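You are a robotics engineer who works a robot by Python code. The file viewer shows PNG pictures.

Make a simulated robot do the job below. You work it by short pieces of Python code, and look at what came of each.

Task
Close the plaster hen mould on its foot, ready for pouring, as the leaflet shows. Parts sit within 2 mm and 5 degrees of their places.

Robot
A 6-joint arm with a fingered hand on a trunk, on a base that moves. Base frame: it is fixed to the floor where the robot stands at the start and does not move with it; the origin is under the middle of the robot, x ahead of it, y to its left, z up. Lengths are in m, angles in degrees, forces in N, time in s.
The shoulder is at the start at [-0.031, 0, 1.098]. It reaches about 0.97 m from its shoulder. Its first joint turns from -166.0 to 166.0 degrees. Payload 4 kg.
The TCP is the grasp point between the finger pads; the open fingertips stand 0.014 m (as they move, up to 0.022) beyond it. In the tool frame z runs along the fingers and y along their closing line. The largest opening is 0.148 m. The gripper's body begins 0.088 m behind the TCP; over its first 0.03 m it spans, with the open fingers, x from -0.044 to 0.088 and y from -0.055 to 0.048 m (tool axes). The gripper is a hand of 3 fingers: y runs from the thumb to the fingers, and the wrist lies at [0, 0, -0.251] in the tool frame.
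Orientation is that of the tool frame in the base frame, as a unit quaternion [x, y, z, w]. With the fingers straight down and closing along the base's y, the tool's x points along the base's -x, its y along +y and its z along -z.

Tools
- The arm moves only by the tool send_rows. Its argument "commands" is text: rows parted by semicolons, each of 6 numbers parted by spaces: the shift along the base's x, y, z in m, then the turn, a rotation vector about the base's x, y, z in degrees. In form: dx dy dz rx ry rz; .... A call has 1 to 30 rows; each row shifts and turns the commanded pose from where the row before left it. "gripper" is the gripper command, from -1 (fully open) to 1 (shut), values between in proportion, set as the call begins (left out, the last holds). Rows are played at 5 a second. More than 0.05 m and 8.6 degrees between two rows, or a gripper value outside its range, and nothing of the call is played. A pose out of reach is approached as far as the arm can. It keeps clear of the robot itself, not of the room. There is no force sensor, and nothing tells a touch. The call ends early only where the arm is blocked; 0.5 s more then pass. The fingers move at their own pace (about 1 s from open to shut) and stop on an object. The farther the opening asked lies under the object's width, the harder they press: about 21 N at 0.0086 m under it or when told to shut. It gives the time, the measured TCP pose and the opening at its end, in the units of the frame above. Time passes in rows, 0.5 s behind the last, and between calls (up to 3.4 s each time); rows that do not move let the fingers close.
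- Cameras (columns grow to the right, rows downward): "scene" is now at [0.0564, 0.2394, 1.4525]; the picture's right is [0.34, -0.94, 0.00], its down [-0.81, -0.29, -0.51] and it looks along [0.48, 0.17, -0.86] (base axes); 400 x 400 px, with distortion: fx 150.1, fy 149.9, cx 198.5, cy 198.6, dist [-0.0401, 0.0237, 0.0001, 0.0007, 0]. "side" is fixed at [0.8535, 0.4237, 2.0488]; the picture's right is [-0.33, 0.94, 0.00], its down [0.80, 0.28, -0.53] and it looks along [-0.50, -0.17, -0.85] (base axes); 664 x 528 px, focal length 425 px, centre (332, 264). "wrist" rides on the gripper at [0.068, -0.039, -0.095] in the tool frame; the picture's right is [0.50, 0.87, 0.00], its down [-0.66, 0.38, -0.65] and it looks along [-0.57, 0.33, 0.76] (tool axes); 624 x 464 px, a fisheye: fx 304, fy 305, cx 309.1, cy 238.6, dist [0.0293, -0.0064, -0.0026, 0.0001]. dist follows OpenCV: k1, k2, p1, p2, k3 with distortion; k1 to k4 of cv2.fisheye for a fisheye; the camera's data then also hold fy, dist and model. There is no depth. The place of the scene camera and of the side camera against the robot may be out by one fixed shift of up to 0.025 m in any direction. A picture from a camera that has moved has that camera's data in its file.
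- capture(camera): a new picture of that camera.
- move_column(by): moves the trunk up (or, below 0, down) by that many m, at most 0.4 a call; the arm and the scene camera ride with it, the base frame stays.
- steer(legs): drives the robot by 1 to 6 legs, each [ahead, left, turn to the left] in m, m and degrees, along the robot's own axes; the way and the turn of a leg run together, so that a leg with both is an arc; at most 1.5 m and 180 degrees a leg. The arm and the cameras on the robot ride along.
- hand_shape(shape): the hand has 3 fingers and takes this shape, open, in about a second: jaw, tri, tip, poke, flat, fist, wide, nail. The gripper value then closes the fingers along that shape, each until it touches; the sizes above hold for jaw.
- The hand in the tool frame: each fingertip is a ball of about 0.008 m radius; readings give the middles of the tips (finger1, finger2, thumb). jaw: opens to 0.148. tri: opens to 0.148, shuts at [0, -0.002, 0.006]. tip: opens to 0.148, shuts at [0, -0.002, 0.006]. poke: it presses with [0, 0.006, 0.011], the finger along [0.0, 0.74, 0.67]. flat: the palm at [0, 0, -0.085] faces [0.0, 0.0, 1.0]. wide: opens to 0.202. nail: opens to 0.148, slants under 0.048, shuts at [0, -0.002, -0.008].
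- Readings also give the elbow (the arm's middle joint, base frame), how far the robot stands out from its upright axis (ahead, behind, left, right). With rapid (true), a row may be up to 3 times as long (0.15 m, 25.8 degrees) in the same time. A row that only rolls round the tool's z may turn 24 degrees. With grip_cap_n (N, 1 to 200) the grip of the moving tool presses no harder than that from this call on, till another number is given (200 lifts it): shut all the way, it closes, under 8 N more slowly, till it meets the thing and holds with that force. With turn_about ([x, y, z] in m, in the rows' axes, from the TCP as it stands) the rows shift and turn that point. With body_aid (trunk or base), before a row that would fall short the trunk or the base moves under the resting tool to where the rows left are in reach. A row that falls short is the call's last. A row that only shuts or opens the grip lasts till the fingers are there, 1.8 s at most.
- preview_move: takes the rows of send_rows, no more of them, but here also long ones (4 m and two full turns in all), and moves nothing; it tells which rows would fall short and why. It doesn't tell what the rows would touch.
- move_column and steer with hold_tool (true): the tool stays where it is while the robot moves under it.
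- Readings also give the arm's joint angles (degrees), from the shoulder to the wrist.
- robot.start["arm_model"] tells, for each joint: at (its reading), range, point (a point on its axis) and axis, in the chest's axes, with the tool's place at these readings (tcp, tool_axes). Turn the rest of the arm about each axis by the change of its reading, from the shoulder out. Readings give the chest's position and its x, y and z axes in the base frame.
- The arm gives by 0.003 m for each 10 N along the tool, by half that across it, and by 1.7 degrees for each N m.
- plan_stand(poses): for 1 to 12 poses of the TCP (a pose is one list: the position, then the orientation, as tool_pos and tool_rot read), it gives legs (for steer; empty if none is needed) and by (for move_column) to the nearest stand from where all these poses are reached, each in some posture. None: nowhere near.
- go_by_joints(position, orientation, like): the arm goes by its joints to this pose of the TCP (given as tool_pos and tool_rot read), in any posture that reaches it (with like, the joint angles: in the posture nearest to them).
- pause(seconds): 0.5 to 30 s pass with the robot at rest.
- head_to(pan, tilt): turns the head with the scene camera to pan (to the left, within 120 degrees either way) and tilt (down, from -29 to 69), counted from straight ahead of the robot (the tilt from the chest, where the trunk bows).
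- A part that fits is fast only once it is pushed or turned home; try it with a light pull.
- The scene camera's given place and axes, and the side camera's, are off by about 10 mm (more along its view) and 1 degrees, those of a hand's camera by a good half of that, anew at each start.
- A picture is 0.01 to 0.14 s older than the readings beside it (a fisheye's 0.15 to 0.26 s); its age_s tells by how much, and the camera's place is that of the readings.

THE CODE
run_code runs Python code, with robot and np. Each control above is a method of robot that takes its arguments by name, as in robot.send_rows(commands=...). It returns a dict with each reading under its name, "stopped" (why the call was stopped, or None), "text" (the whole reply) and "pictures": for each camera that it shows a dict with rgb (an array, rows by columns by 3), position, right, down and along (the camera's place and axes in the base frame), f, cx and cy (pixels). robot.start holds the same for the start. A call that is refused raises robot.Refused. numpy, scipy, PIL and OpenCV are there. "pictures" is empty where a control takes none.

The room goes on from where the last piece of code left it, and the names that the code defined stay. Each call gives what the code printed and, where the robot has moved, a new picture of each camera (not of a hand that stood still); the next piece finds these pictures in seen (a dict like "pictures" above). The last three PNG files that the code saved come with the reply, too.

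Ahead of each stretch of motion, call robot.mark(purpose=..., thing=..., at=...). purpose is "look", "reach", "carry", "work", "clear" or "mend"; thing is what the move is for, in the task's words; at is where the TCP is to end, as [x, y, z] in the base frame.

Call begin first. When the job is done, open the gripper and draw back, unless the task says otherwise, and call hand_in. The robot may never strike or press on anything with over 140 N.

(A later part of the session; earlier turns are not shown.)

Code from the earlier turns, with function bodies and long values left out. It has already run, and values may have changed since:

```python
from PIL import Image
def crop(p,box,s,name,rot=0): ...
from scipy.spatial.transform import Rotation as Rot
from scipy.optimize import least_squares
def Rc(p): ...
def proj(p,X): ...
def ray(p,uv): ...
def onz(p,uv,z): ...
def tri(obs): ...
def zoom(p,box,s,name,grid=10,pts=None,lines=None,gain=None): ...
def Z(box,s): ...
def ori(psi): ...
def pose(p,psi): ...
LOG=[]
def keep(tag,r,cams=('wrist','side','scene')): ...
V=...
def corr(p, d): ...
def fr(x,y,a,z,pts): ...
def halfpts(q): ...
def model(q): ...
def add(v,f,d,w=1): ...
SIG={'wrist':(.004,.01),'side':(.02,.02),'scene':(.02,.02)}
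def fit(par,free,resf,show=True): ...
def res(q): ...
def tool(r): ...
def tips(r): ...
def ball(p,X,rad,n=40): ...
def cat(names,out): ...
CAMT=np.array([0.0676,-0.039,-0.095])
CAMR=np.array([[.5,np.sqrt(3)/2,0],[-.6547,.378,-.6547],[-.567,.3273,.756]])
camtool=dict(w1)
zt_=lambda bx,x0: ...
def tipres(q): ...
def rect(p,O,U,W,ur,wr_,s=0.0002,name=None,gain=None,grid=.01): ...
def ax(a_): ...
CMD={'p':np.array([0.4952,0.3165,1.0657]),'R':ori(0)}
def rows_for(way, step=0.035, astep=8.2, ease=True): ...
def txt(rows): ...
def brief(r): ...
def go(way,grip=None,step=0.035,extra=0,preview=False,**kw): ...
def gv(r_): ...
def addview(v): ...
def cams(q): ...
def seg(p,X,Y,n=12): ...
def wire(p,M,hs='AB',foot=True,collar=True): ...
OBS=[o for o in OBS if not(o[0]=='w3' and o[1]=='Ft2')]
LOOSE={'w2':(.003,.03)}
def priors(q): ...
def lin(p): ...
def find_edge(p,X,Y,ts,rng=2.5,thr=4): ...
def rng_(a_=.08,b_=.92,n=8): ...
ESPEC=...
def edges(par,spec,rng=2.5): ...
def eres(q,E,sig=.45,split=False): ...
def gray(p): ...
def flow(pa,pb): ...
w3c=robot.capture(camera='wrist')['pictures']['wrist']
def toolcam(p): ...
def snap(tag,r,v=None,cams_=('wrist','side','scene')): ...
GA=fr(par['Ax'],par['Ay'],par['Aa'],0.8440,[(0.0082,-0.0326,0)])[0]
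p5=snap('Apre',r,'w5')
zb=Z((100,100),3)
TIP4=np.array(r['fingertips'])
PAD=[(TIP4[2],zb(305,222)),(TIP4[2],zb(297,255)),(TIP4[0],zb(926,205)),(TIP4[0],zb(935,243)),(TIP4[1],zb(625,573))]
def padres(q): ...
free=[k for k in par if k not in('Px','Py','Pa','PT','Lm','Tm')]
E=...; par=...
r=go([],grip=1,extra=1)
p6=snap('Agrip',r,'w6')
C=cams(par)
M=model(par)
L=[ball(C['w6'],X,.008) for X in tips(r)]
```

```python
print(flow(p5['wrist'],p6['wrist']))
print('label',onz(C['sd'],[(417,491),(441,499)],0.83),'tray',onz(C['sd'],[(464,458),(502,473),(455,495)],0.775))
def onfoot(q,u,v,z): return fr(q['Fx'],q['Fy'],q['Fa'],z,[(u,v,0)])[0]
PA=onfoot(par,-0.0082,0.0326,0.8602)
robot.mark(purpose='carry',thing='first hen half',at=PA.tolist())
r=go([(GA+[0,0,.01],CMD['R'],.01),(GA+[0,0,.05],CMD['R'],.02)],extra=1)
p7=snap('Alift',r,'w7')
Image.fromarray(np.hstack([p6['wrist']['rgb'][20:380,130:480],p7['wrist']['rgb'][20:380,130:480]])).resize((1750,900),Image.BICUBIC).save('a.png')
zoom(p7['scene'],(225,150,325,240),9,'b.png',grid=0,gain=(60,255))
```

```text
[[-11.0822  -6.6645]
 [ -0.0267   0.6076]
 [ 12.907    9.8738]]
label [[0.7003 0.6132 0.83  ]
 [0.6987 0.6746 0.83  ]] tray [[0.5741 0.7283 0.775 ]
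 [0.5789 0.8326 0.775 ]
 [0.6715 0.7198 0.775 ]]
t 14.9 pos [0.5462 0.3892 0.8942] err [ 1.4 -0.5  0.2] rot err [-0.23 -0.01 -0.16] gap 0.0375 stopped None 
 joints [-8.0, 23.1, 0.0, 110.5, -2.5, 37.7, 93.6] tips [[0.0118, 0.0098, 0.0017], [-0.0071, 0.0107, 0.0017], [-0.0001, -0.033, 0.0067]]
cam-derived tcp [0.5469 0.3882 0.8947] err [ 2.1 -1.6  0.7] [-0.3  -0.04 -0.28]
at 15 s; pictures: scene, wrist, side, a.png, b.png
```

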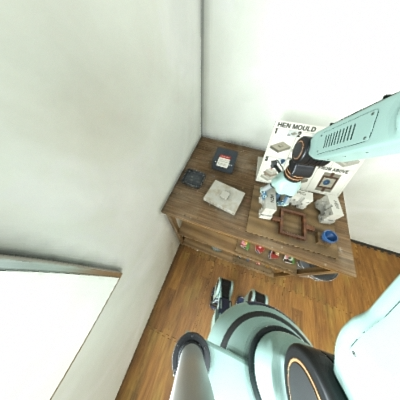

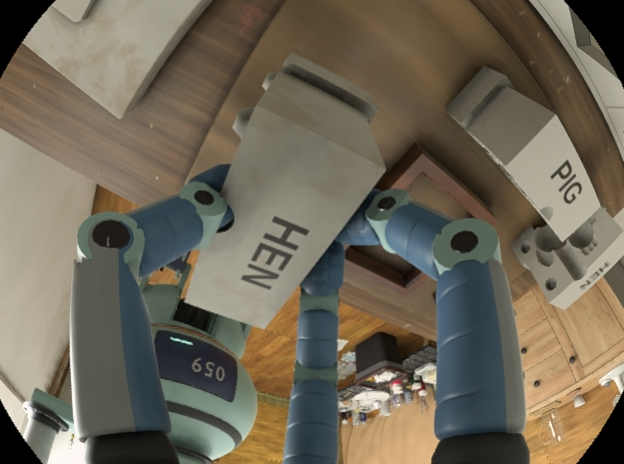

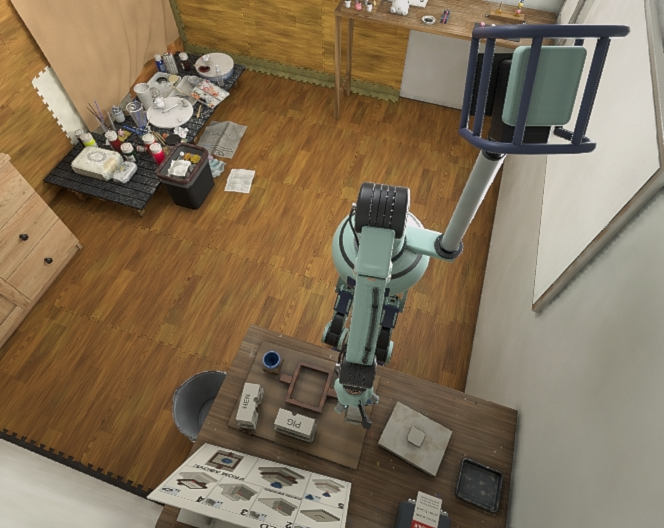

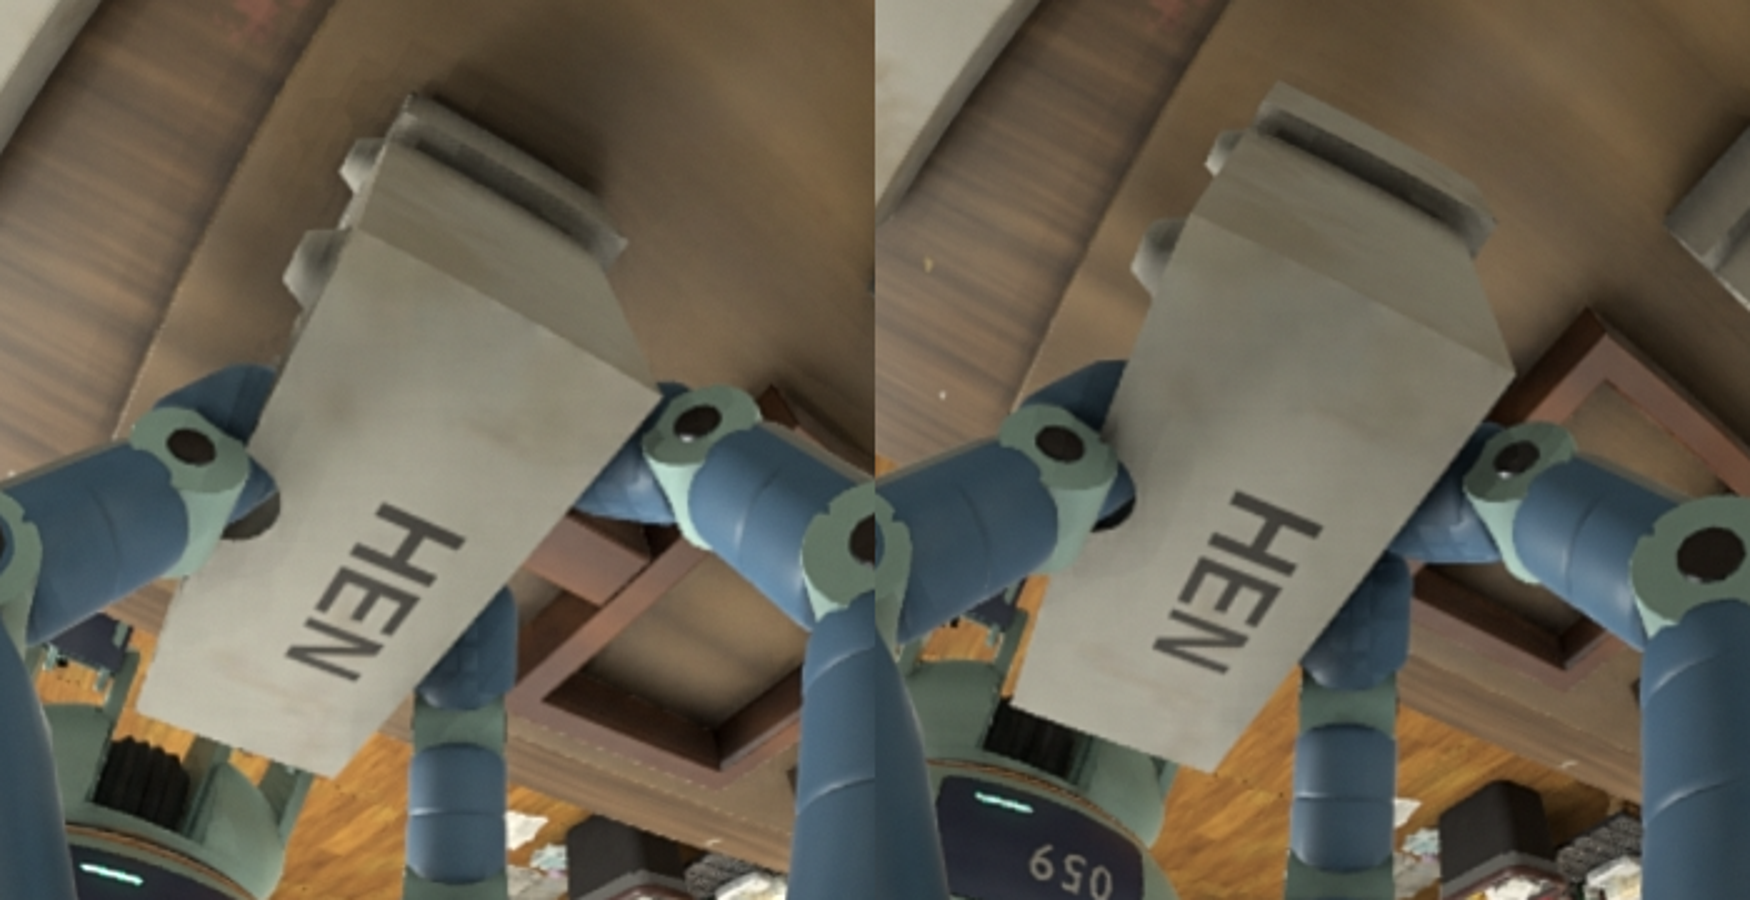

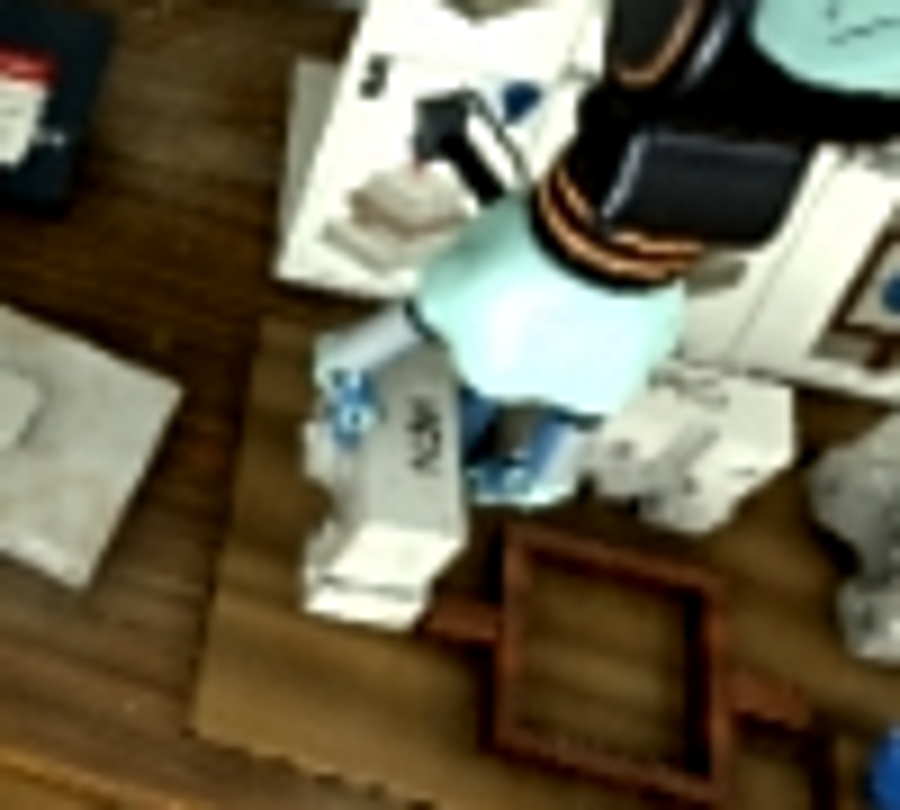

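```python
zoom(p5['wrist'],(225,45,405,195),5.3,'t1.png',gain=(40,190)); zoom(p7['wrist'],(225,45,405,195),5.3,'t2.png',gain=(40,190)); cat(['t1.png','t2.png'],'a.png')
zoom(p5['wrist'],(175,190,355,340),5.3,'t1.png',gain=(40,190)); zoom(p7['wrist'],(175,190,355,340),5.3,'t2.png',gain=(40,190)); cat(['t1.png','t2.png'],'b.png')
```

```text
at 15 s; pictures: a.png, b.png
```

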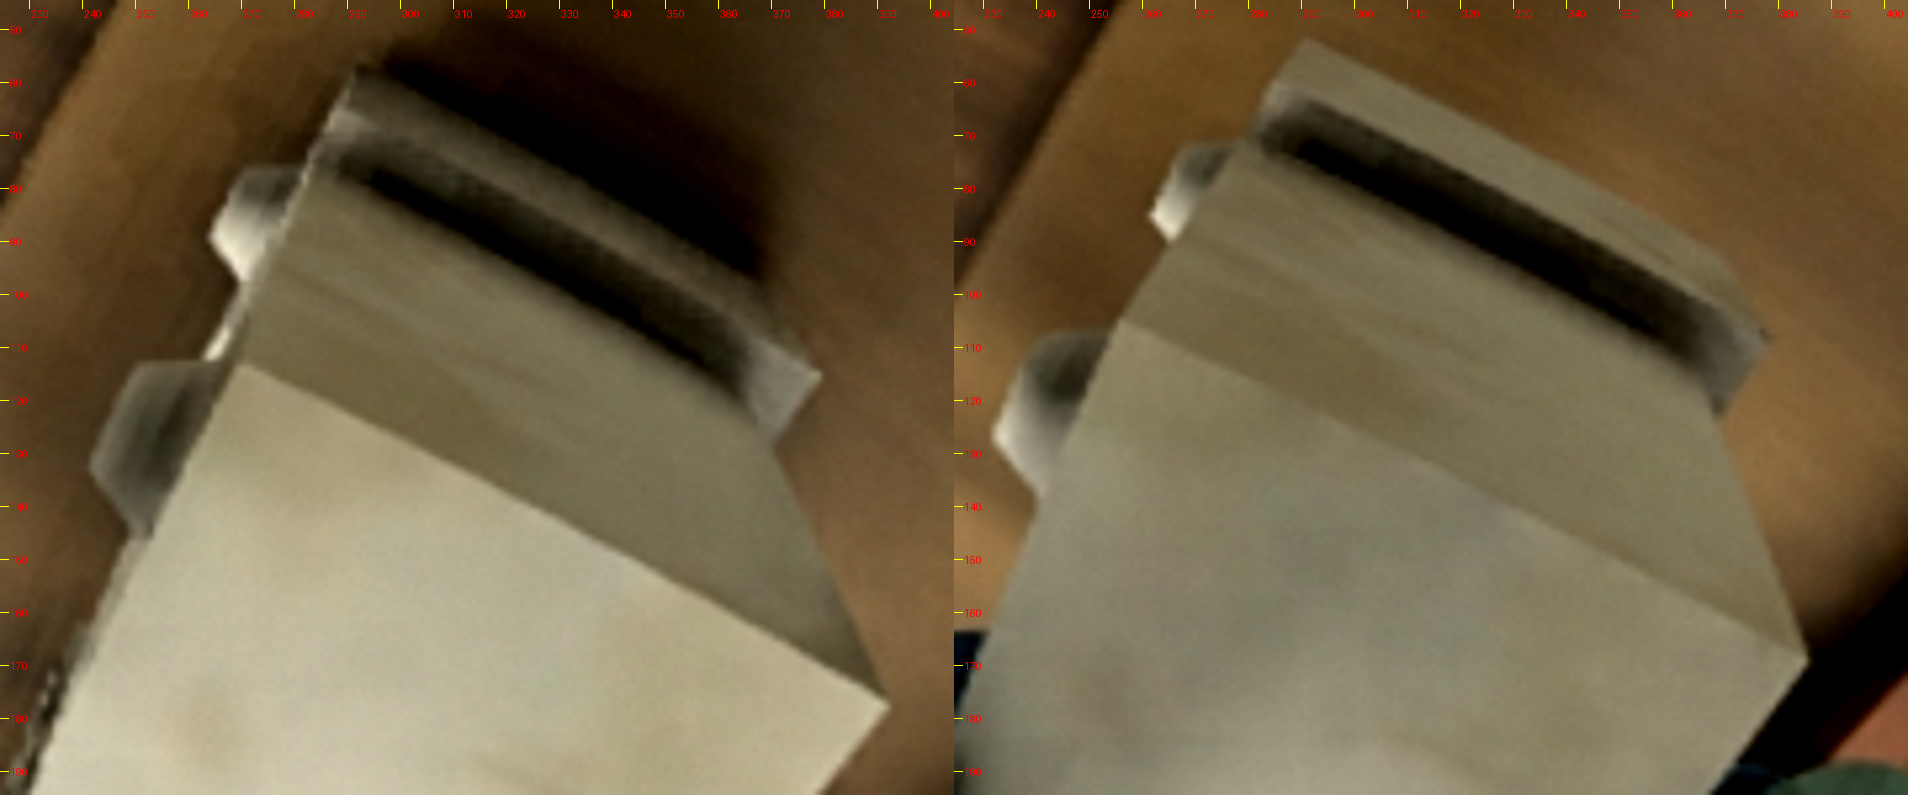

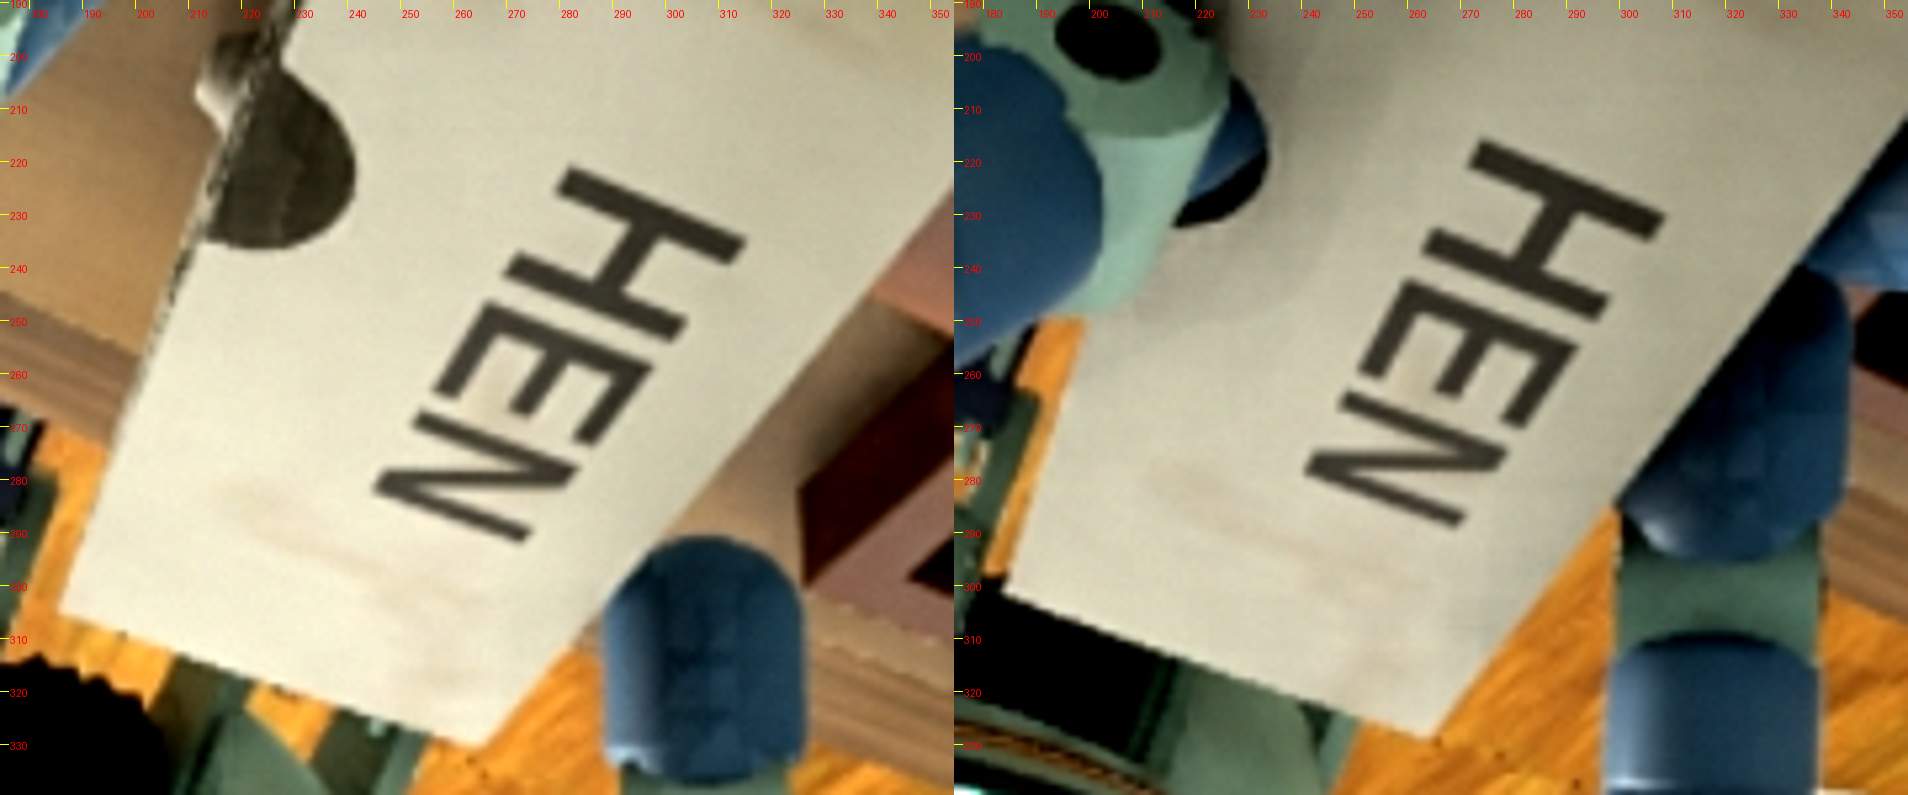

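```python
za=Z((225,45),5.3); zb_=Z((175,190),5.3)
ref={'tfi':(za(243,362),'H'),'tfo':(za(890,707),'H'),'lfo':(za(822,375),'Hf'),'bfi':(za(358,64),0),'tni':(zb_(59,611),'H'),'tno':(zb_(486,749),'H'),
'h1':(zb_(572,164),'H'),'h2':(zb_(747,240),'H'),'n1':(zb_(371,492),'H'),'n2':(zb_(522,545),'H')}
C=cams(par)
def toA(X): return fr(0,0,-par['Aa'],0,X-np.array([par['Ax'],par['Ay'],par['zm']]))[0]
AP={k:toA(onz(C['w5'],uv,par['zm']+(par[h] if h else 0))) for k,(uv,h) in ref.items()}
for k in AP: print(k,AP[k])
def camT(): return corr(camtool,np.array([par[f'wrist{i}'] for i in range(6)]))
def pnp(cam,pts,obs,R0_,t0):
    X=np.array([pts[k] for k in obs]); U=np.array([obs[k] for k in obs])
    def F(x): return (proj(cam,(Rot.from_rotvec(x[3:])*R0_).apply(X)+t0+x[:3])-U).ravel()
    s_=least_squares(F,np.zeros(6),x_scale=.01); print('pnp rms',np.sqrt(np.mean(s_.fun**2)),'sd',np.sqrt(np.diag(np.linalg.inv(s_.jac.T@s_.jac)))*.3)
    return Rot.from_rotvec(s_.x[3:])*R0_,t0+s_.x[:3]
RA0=Rot.from_euler('x',180,degrees=True); tA0=np.array([-.0082,-.0326,.0774])   # half frame in the tool frame, as planned
R5,t5=pnp(camT(),AP,{k:v[0] for k,v in ref.items()},RA0,tA0); print((R5*RA0.inv()).as_rotvec(degrees=True),t5)
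o7={'tfi':za(1120-954,316),'tfo':za(1809-954,660),'lfo':za(1772-954,337),'bfi':za(1305-954,37),'tni':zb_(1002-954,594),'tno':zb_(1432-954,739),'h1':zb_(1482-954,138),'h2':zb_(1666-954,216),'n1':zb_(1302-954,474),'n2':zb_(1456-954,530)}
R7,t7=pnp(camT(),AP,o7,RA0,tA0); print((R7*RA0.inv()).as_rotvec(degrees=True),t7, 'grip point',R7.apply([.0082,-.021,.072])+t7,R5.apply([.0082,-.021,.072])+t5)
```

```text
tfi [0.0503 0.0004 0.0862]
tfo [ 0.0502 -0.0423  0.0862]
lfo [ 0.056  -0.0474  0.031 ]
bfi [0.0556 0.     0.    ]
tni [-0.05    0.0002  0.0862]
tno [-0.0502 -0.0426  0.0862]
h1 [ 0.018  -0.0194  0.0862]
h2 [ 0.0178 -0.0326  0.0862]
n1 [-0.0191 -0.0194  0.0862]
n2 [-0.0193 -0.0327  0.0862]
pnp rms 6.434238129413513e-14 sd [0.0001 0.0001 0.0001 0.0017 0.0013 0.0011]
[ 0.2776  0.1139 -0.1339] [-0.0091 -0.034   0.0775]
pnp rms 0.21223969574692014 sd [0.0001 0.0001 0.0001 0.0016 0.0012 0.001 ]
[-1.6326  1.0449 -1.9653] [-0.0069 -0.0342  0.0775] grip point [ 0.0006 -0.0156  0.0048] [-0.0009 -0.0127  0.0056]
at 15 s; pictures: none, as the robot has not moved
```

```python
def Rz(a_): return Rot.from_euler('z',a_,degrees=True)
def tool_for(tW,RW,Rh,th):
    R=RW*Rh.inv(); return tW-R.apply(th),R
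ztop=par['zt']+par['FH']
th_,Rh_=tool_for(onfoot(par,0,0.026,ztop+0.010),Rz(par['Fa']+180),R7,t7); print(th_)
Rm=Rot.from_rotvec((Rh_*CMD['R'].inv()).as_rotvec()*.9)*CMD['R']
pm=CMD['p']+(th_-CMD['p'])*.93; pm[2]=0.894
way=[(pm,Rm),(th_,Rh_,.012)]
go(way,preview=True)
r=go(way,extra=2)
p8=snap('Ahovfoot',r,'w8')
C=cams(par);M=model(par)
zoom(p8['wrist'],(60,0,560,400),2.4,'a.png',grid=0,lines=wire(C['w8'],M,'',collar=False))
zoom(p8['side'],(365,385,485,485),8,'b.png',grid=0)
```

```text
[0.5689 0.6499 0.8693]
21 every row is in reach
fingertips at the last pose, as now bent (base frame): [[0.559, 0.662, 0.867], [0.578, 0.658, 0.868], [0.561, 0.617, 0.865]]
t 20.4 pos [0.5676 0.6491 0.8698] err [-1.3 -0.8  0.5] rot err [-0.14 -0.25 -0.19] gap 0.0382 stopped None 
 joints [-34.9, 40.4, 0.0, 84.1, -9.5, 48.9, -36.3] tips [[0.0137, 0.0099, 0.0018], [-0.0063, 0.0107, 0.0027], [-0.0003, -0.0339, 0.0056]]
cam-derived tcp [0.5684 0.6483 0.8687] err [-0.5 -1.6 -0.6] [-0.16 -0.18 -0.17]
at 20 s; pictures: scene, wrist, side, a.png, b.png
```

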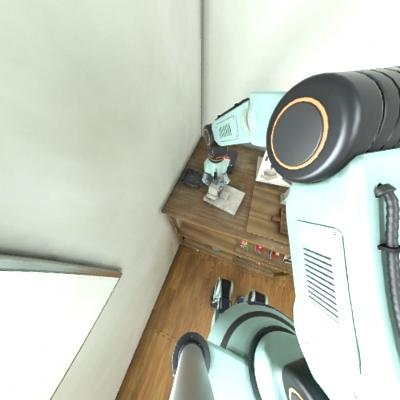

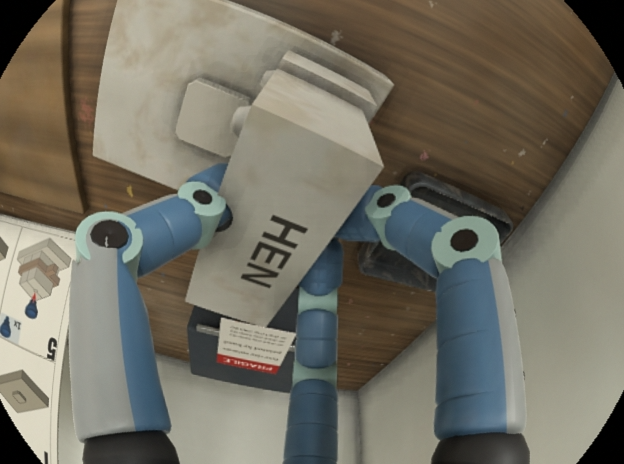

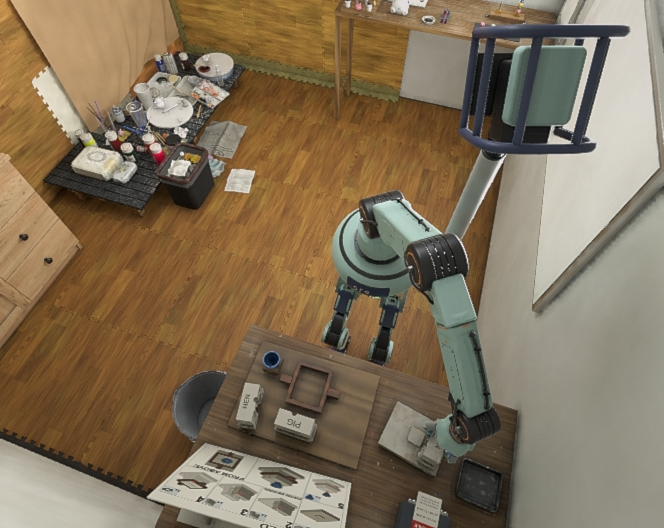

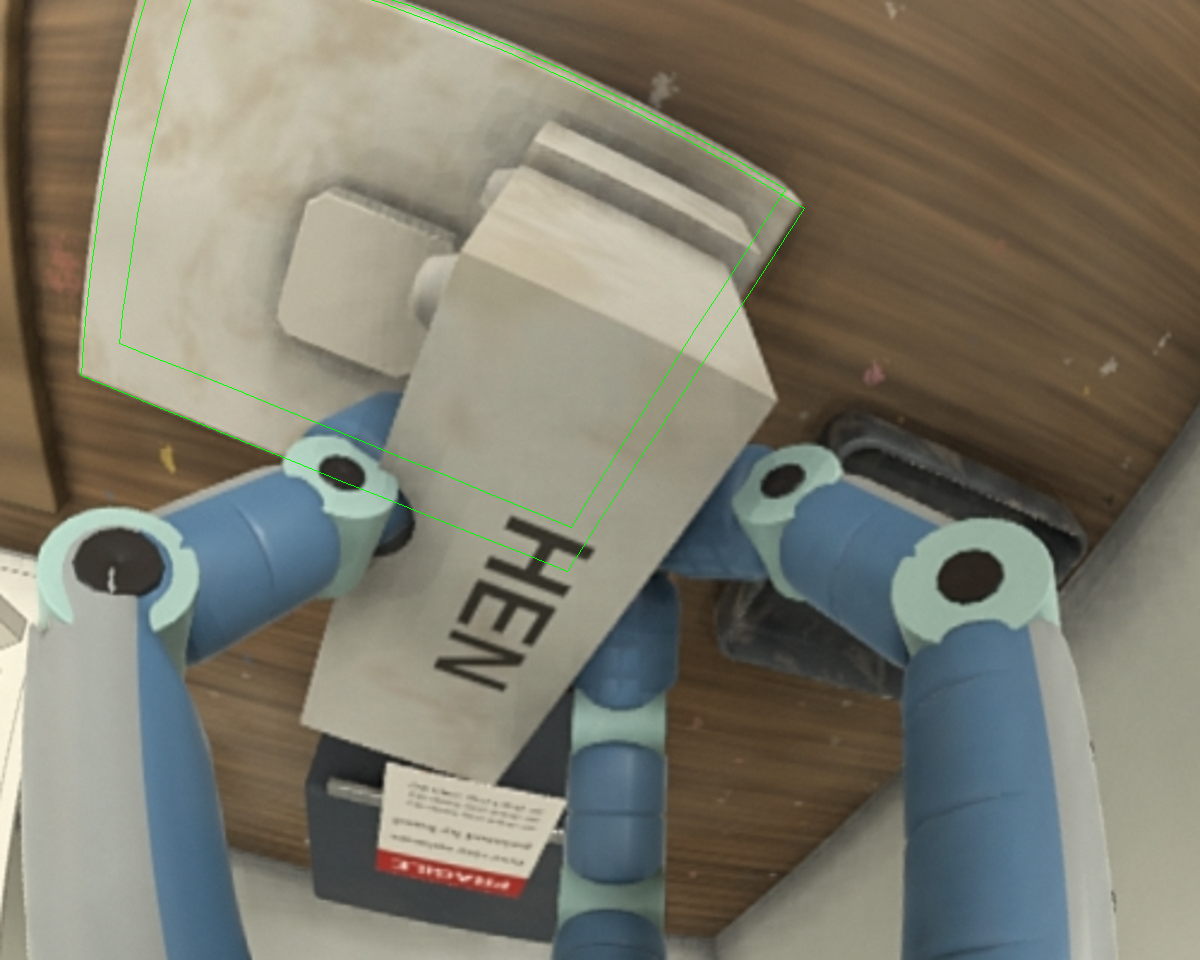

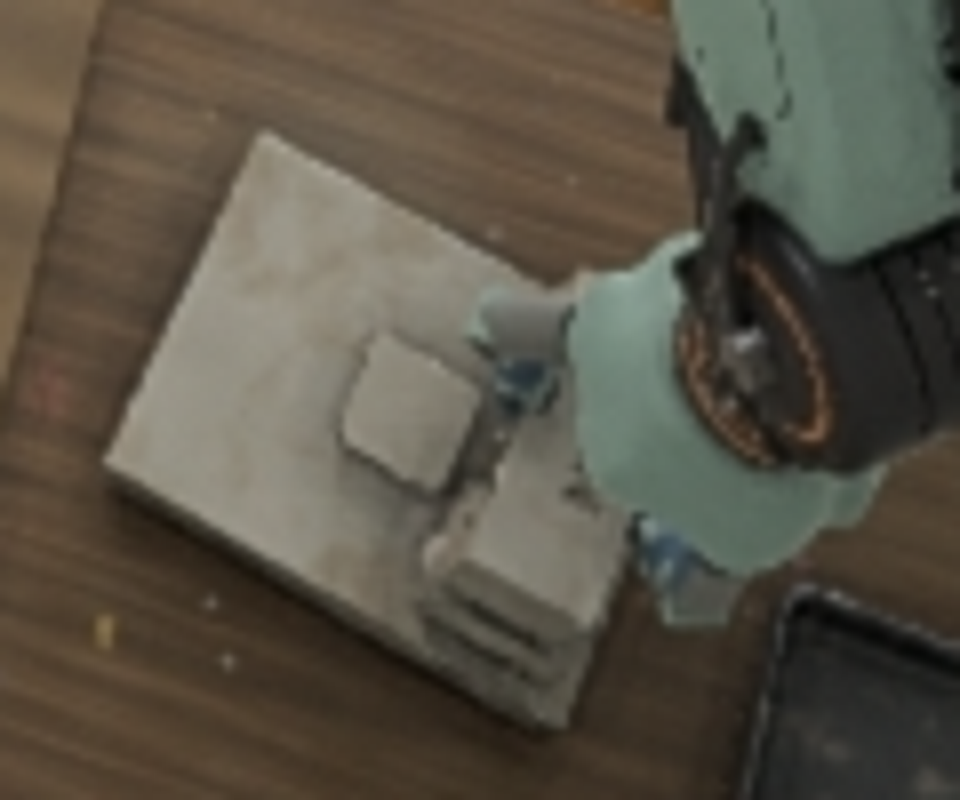

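```python
LOOSE={**LOOSE}
for v in('w6','w7'): V.pop(v,None)
for k in list(par):
    if k.startswith(('w6_','w7_')): par.pop(k)
def priors(q):
    r_=[]
    for cam,(st,sr) in SIG.items():
        r_+=[q[f'{cam}{i}']/st for i in range(3)]+[q[f'{cam}{i}']/sr for i in range(3,6)]
    for v in V:
        if f'{v}_0' in q:
            st,sr=LOOSE.get(v,(.0008,.0018))
            r_+=[q[f'{v}_{i}']/st for i in range(3)]+[q[f'{v}_{i}']/sr for i in range(3,6)]
    r_.append((q['zm']-q['zt']-.003)/.002)
    return r_
ESPEC['w8']=[('Ft1','Ft4',.2,.95),('Ft4','Ft3',.03,.35),('Ft2','Ft3',.02,.14),('Fb1','Fb2',.5,.95)]
d8=Z((60,0),2.4)
add('w8',d8,dict(Ft4=(79,375),Ft2=(803,205)))
free=[k for k in par if k not in('Px','Py','Pa','PT','Lm','Tm')]
for it in range(2):
    E=edges(par,ESPEC,2.5)
    par=fit(par,free,lambda q:np.r_[.5*res(q)[:2*len(OBS)],priors(q),eres(q,E),.3*tipres(q),padres(q)],show=False)
print({k:round(par[k],4) for k in par if k[0] in 'Fz' or k.startswith(('wrist','w8'))})
C=cams(par);M=model(par); ztop=par['zt']+par['FH']
for e_,r_ in zip(E,eres(par,E,1,True)): 
    if e_[0]=='w8': print(e_[:3],len(r_),round(r_.mean(),2),round(r_.std(),2))
rect(C['w8'],(par['Fx'],par['Fy'],ztop+.006),ax(par['Fa']),ax(par['Fa']+90),(-.04,.04),(-.04,.04),s=.0001,name='t1.png',gain=(90,200))
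rect(C['w1'],(par['Fx'],par['Fy'],ztop+.006),ax(par['Fa']),ax(par['Fa']+90),(-.04,.04),(-.04,.04),s=.0001,name='t2.png',gain=(90,200))
cat(['t1.png','t2.png'],'b.png')
zoom(p8['wrist'],(225,35,405,185),5.3,'t1.png',gain=(60,220)); zoom(p8['wrist'],(175,190,355,340),5.3,'t2.png',gain=(40,190)); cat(['t1.png','t2.png'],'a.png')
```

```text
{'zt': 0.7601, 'zm': 0.7672, 'Fx': 0.5636, 'Fy': 0.5864, 'Fa': -10.6557, 'FL': 0.1704, 'FW': 0.1306, 'FH': 0.0234, 'wrist0': 0.0012, 'wrist1': -0.0026, 'wrist2': 0.0028, 'wrist3': -0.0037, 'wrist4': -0.0002, 'wrist5': 0.0147, 'w8_0': 0.0002, 'w8_1': -0.0, 'w8_2': 0.0006, 'w8_3': -0.0007, 'w8_4': -0.0006, 'w8_5': 0.0009}
('w8', 'Ft1', 'Ft4') 8 -0.03 0.15
('w8', 'Ft4', 'Ft3') 8 0.01 0.09
('w8', 'Ft2', 'Ft3') 8 0.0 0.14
('w8', 'Fb1', 'Fb2') 8 0.03 0.15
at 20 s; pictures: b.png, a.png
```

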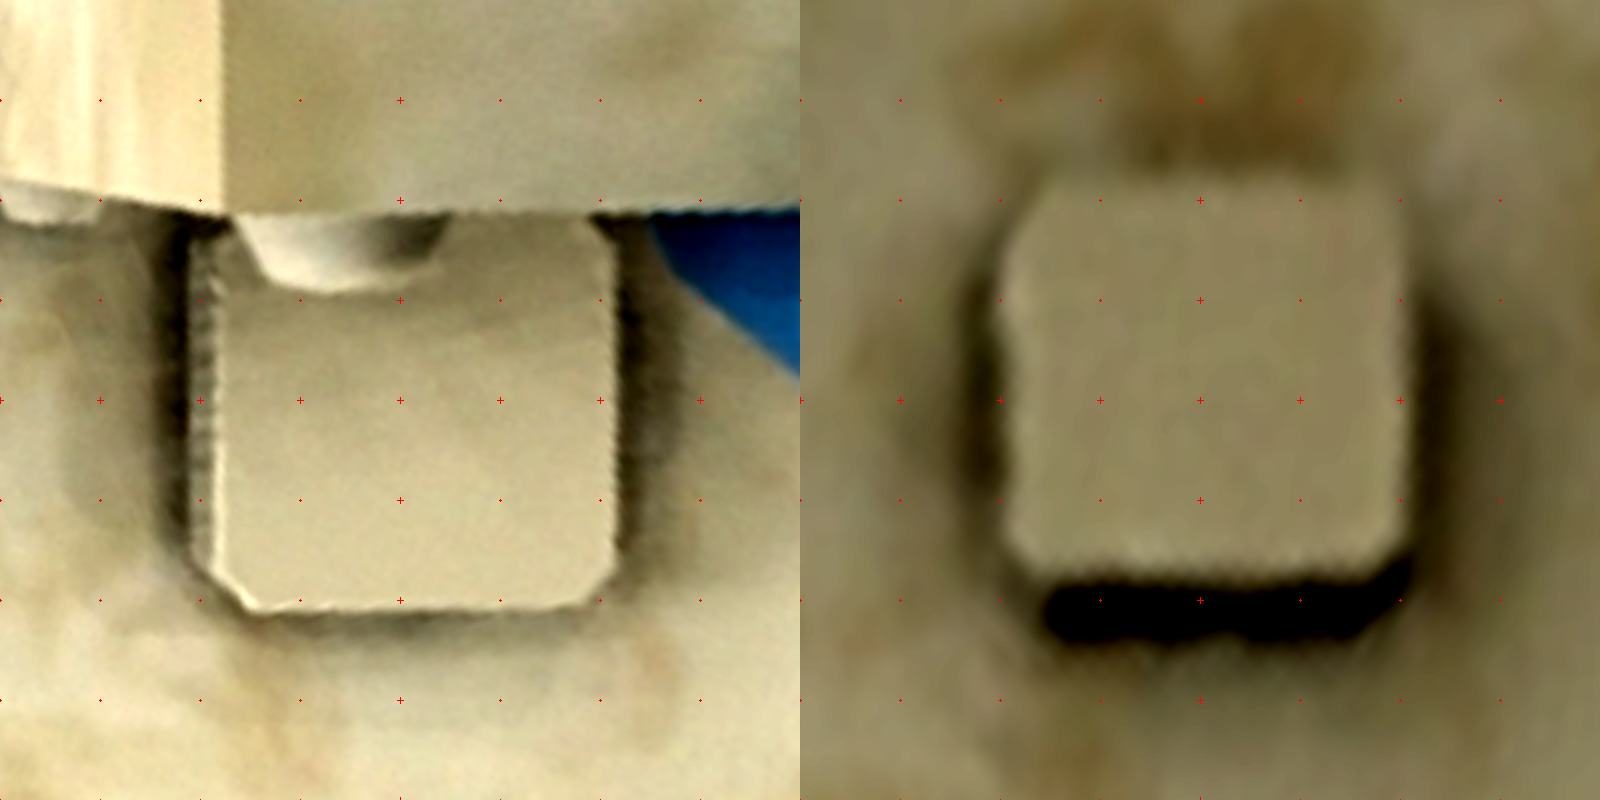

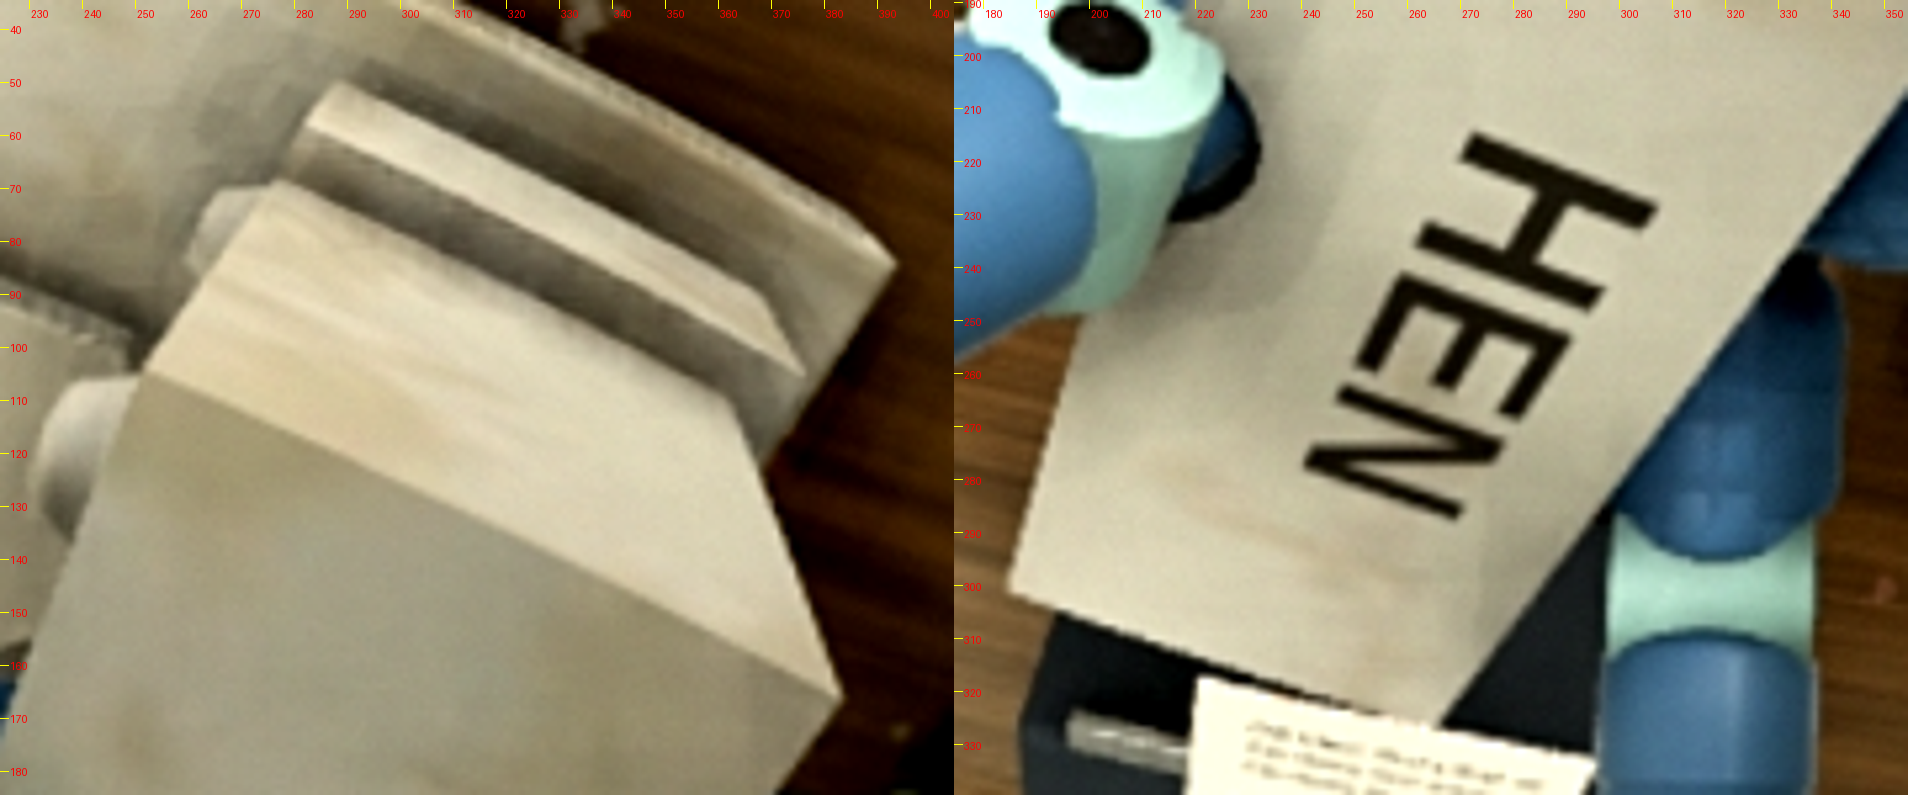

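```python
C=cams(par)
AP={k:toA(onz(C['w5'],uv,par['zm']+(par[h] if h else 0))) for k,(uv,h) in ref.items()}
za8=Z((225,35),5.3)
o8={'tfi':za8(142,370),'tfo':za8(845,698),'lfo':za8(806,377),'bfi':za8(338,78),'tni':zb_(1007-954,592),'h1':zb_(1473-954,130),'h2':zb_(1659-954,206),'n1':zb_(1302-954,470),'n2':zb_(1455-954,521)}
R8,t8=pnp(camT(),AP,o8,R7,t7); print((R8*RA0.inv()).as_rotvec(degrees=True),t8)
RW,tW=pnp(C['w8'],AP,o8,Rz(par['Fa']+180),onfoot(par,0,.026,ztop+.01))
def rel(RW,tW,flip=180):
    d=fr(0,0,-par['Fa'],0,tW-onfoot(par,0.0007,-0.0003,ztop))[0]
    print('in foot frame (mm)',np.round(d*1000,2),'turn',np.round((Rz(-par['Fa'])*RW*Rz(flip).inv()).as_rotvec(degrees=True),2)); return d
rel(RW,tW)
```

```text
pnp rms 0.3686452187036771 sd [0.0001 0.0001 0.0001 0.0017 0.0013 0.0012]
[-1.2573  1.4373 -2.919 ] [-0.0068 -0.035   0.0776]
pnp rms 0.36864521870365946 sd [0.0001 0.0001 0.0001 0.0017 0.0014 0.0012]
in foot frame (mm) [-0.1 24.7  8.4] turn [-0.47  0.17  0.54]
at 20 s; pictures: none, as the robot has not moved
```

```python
def cmd_for(RW,tW,RT,tT):
    D=RT*RW.inv(); return tT+D.apply(CMD['p']-tW),D*CMD['R']
RT=Rz(par['Fa']+180)
def seat(u,v,z): return onfoot(par,0.0007+u,-0.0003+v,ztop+z)
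wa=cmd_for(RW,tW,RT,seat(0,.0225,.0012)); wb=cmd_for(RW,tW,RT,seat(0,.0002,.0008)); wc=cmd_for(RW,tW,RT,seat(0,.0,-.0006))
robot.mark(purpose='carry',thing='first hen half',at=wc[0].tolist())
r=go([(*wa,.004),(*wb,.0045),(*wc,.002)],extra=2)
p9=snap('Aseat',r,'w9')
C=cams(par);M=model(par)
zoom(p9['wrist'],(60,0,560,400),2.4,'b.png',grid=0,lines=wire(C['w9'],M,'',collar=False))
zoom(p9['wrist'],(225,35,405,185),5.3,'t1.png',gain=(60,220)); zoom(p9['wrist'],(175,190,355,340),5.3,'t2.png',gain=(40,190)); cat(['t1.png','t2.png'],'a.png')
```

```text
t 22.5 pos [0.5644 0.6243 0.8627] err [-0.  -0.7  2.1] rot err [-0.08  0.17 -0.33] gap 0.0382 stopped None 
 joints [-32.7, 38.7, 0.0, 88.6, -9.0, 45.7, -37.8] tips [[0.0137, 0.0099, 0.0018], [-0.0063, 0.0107, 0.0027], [-0.0003, -0.0339, 0.0056]]
cam-derived tcp [0.5653 0.624  0.862 ] err [ 0.9 -1.   1.4] [-0.04  0.16 -0.3 ]
at 23 s; pictures: scene, wrist, side, b.png, a.png
```

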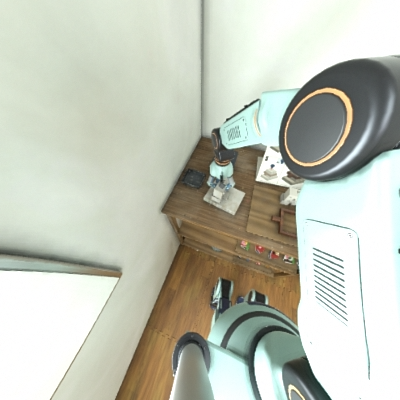

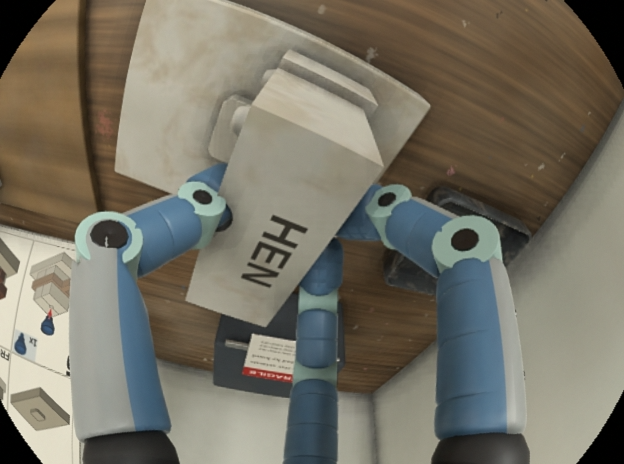

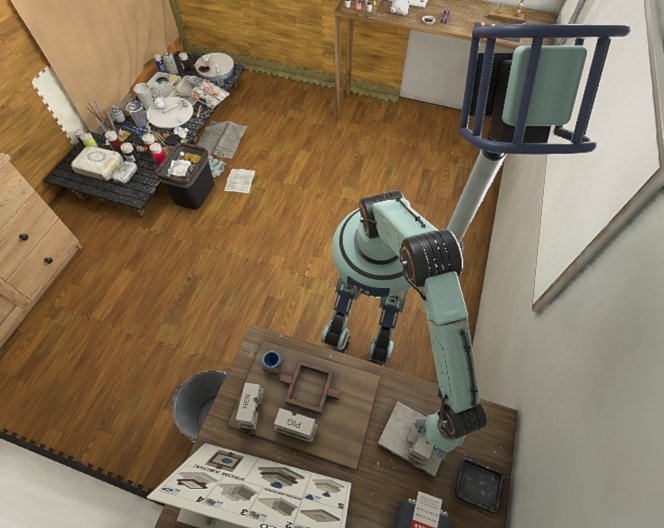

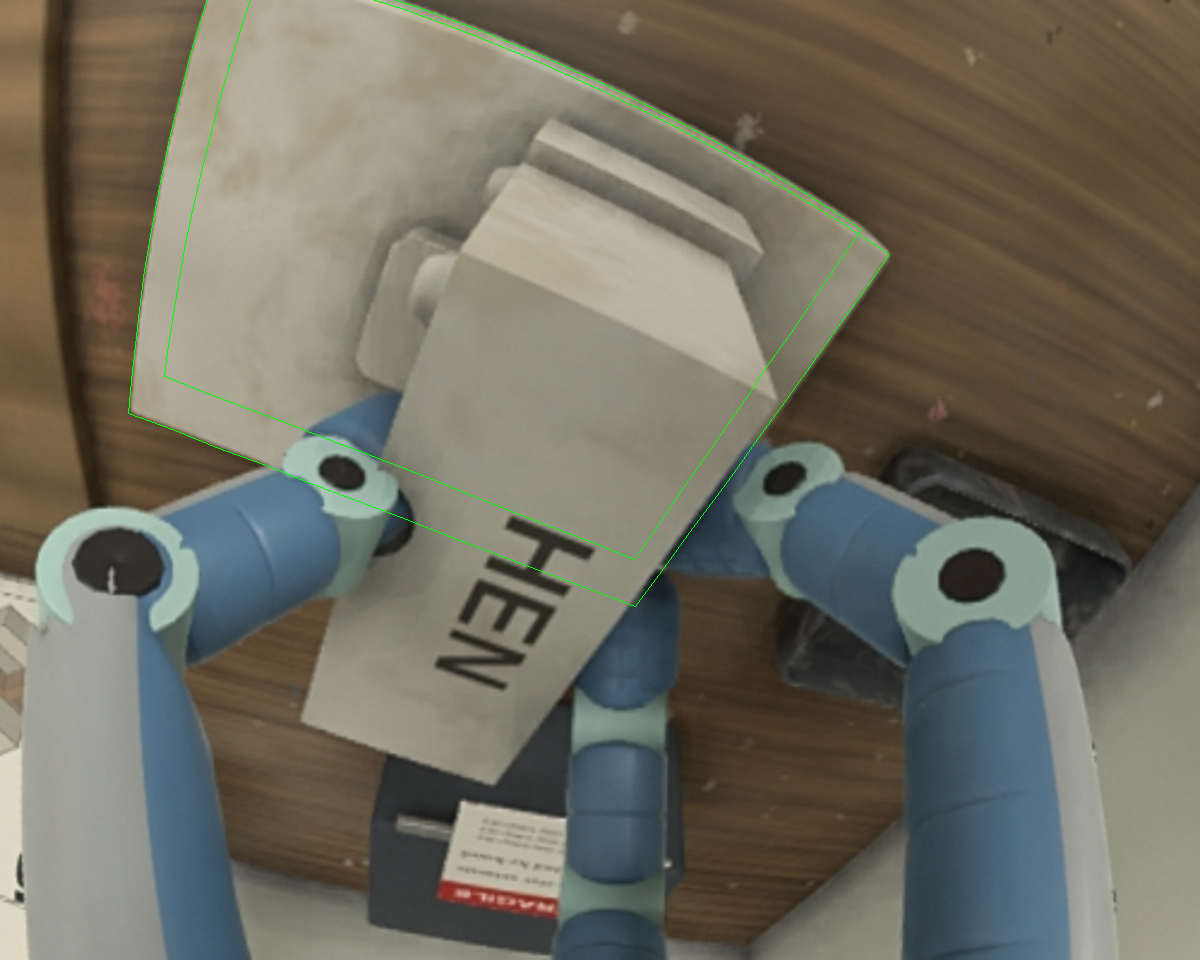

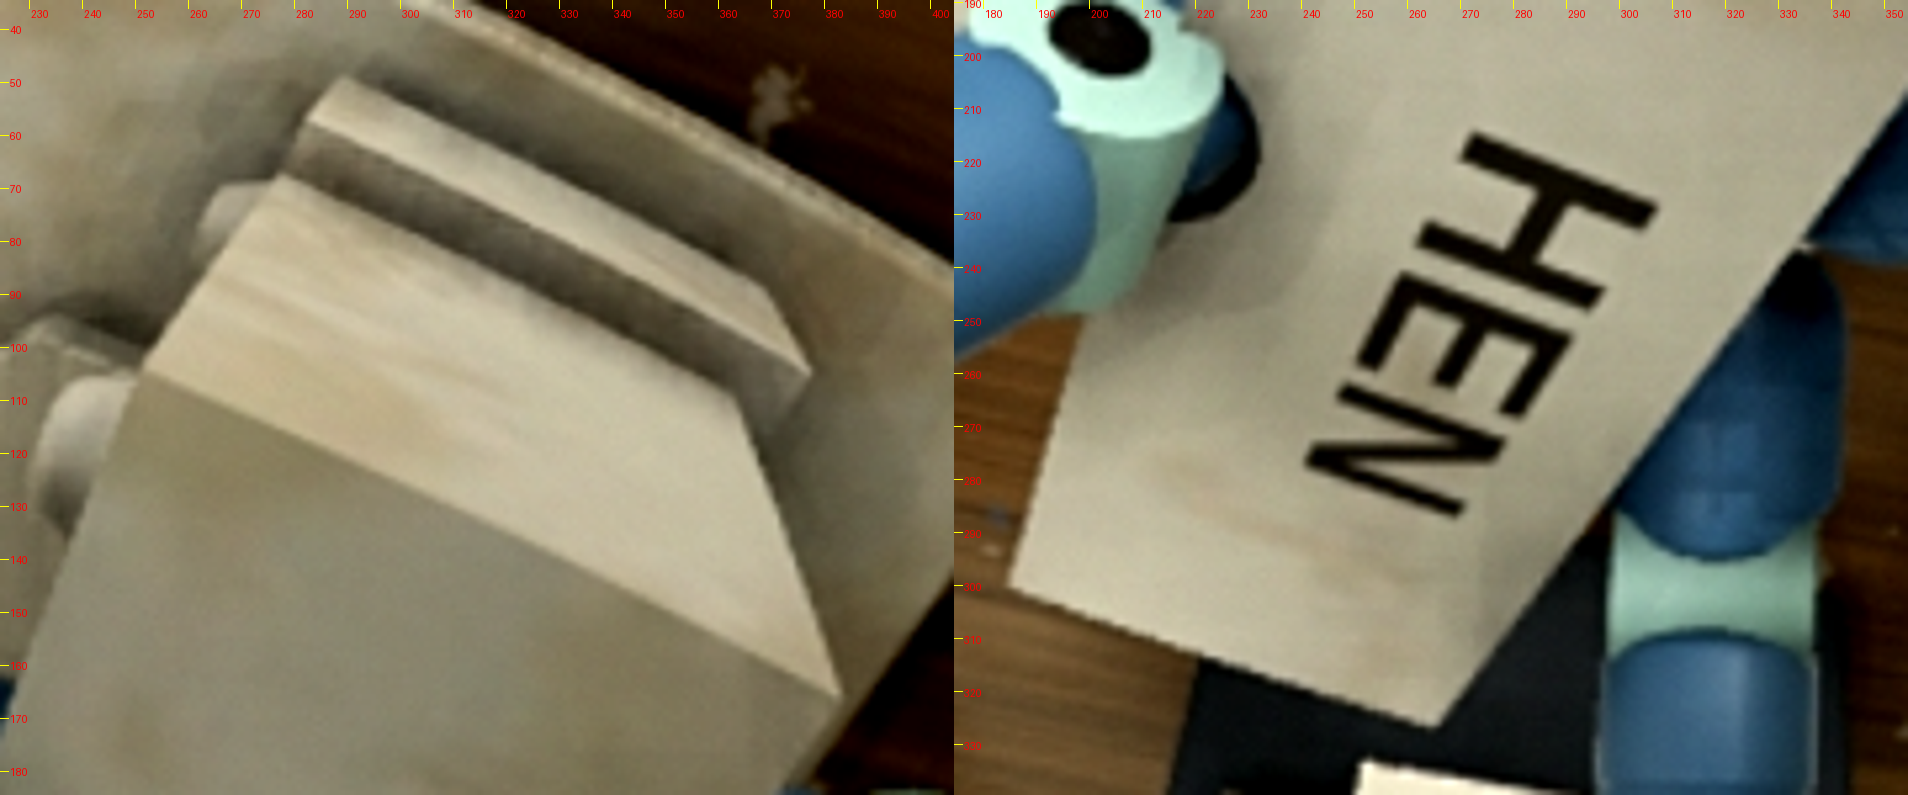

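```python
ESPEC['w9']=[('Ft1','Ft4',.2,.95),('Ft4','Ft3',.03,.28),('Ft2','Ft3',.02,.33),('Fb1','Fb2',.5,.95)]
def refit_view(v,rng=2.5,spec=None):
    global par
    for it in range(2):
        Ev=edges(par,{v:spec or ESPEC[v]},rng)
        par=fit(par,[f'{v}_{i}' for i in range(6)],lambda q:np.r_[priors(q),eres(q,Ev,.3)],show=it==1)
    print([(e_[1],e_[2],len(r_),round(r_.mean(),2),round(r_.std(),2)) for e_,r_ in zip(Ev,eres(par,Ev,1,True))])
refit_view('w9')
C=cams(par)
o9={'tfi':za8(140,370),'tfo':za8(842,696),'lfo':za8(812,375),'bfi':za8(345,73),'tni':zb_(1007-954,586),'tno':zb_(1437-954,728),'h1':zb_(1473-954,130),'h2':zb_(1659-954,206),'n1':zb_(1303-954,467),'n2':zb_(1458-954,519)}
RW,tW=pnp(C['w9'],AP,o9,RT,seat(0,0,0)); rel(RW,tW)
zoom(p9['side'],(365,385,485,485),8,'b.png',grid=0)
```

```text
rms 0.6952942336930152 w9_0=-0.0001(0.0004) w9_1=-0.0001(0.0003) w9_2=0.0003(0.0002) w9_3=-0.0015(0.0018) w9_4=-0.0020(0.0017) w9_5=-0.0012(0.0010)
[('Ft1', 'Ft4', 8, np.float64(-0.05), np.float64(0.18)), ('Ft4', 'Ft3', 8, np.float64(0.12), np.float64(0.22)), ('Ft2', 'Ft3', 8, np.float64(0.05), np.float64(0.08)), ('Fb1', 'Fb2', 8, np.float64(-0.06), np.float64(0.17))]
pnp rms 0.4772912875825241 sd [0.0001 0.0001 0.0001 0.0016 0.0013 0.001 ]
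in foot frame (mm) [0.37 0.73 1.37] turn [ 0.29  0.64 -0.03]
at 23 s; pictures: b.png
```

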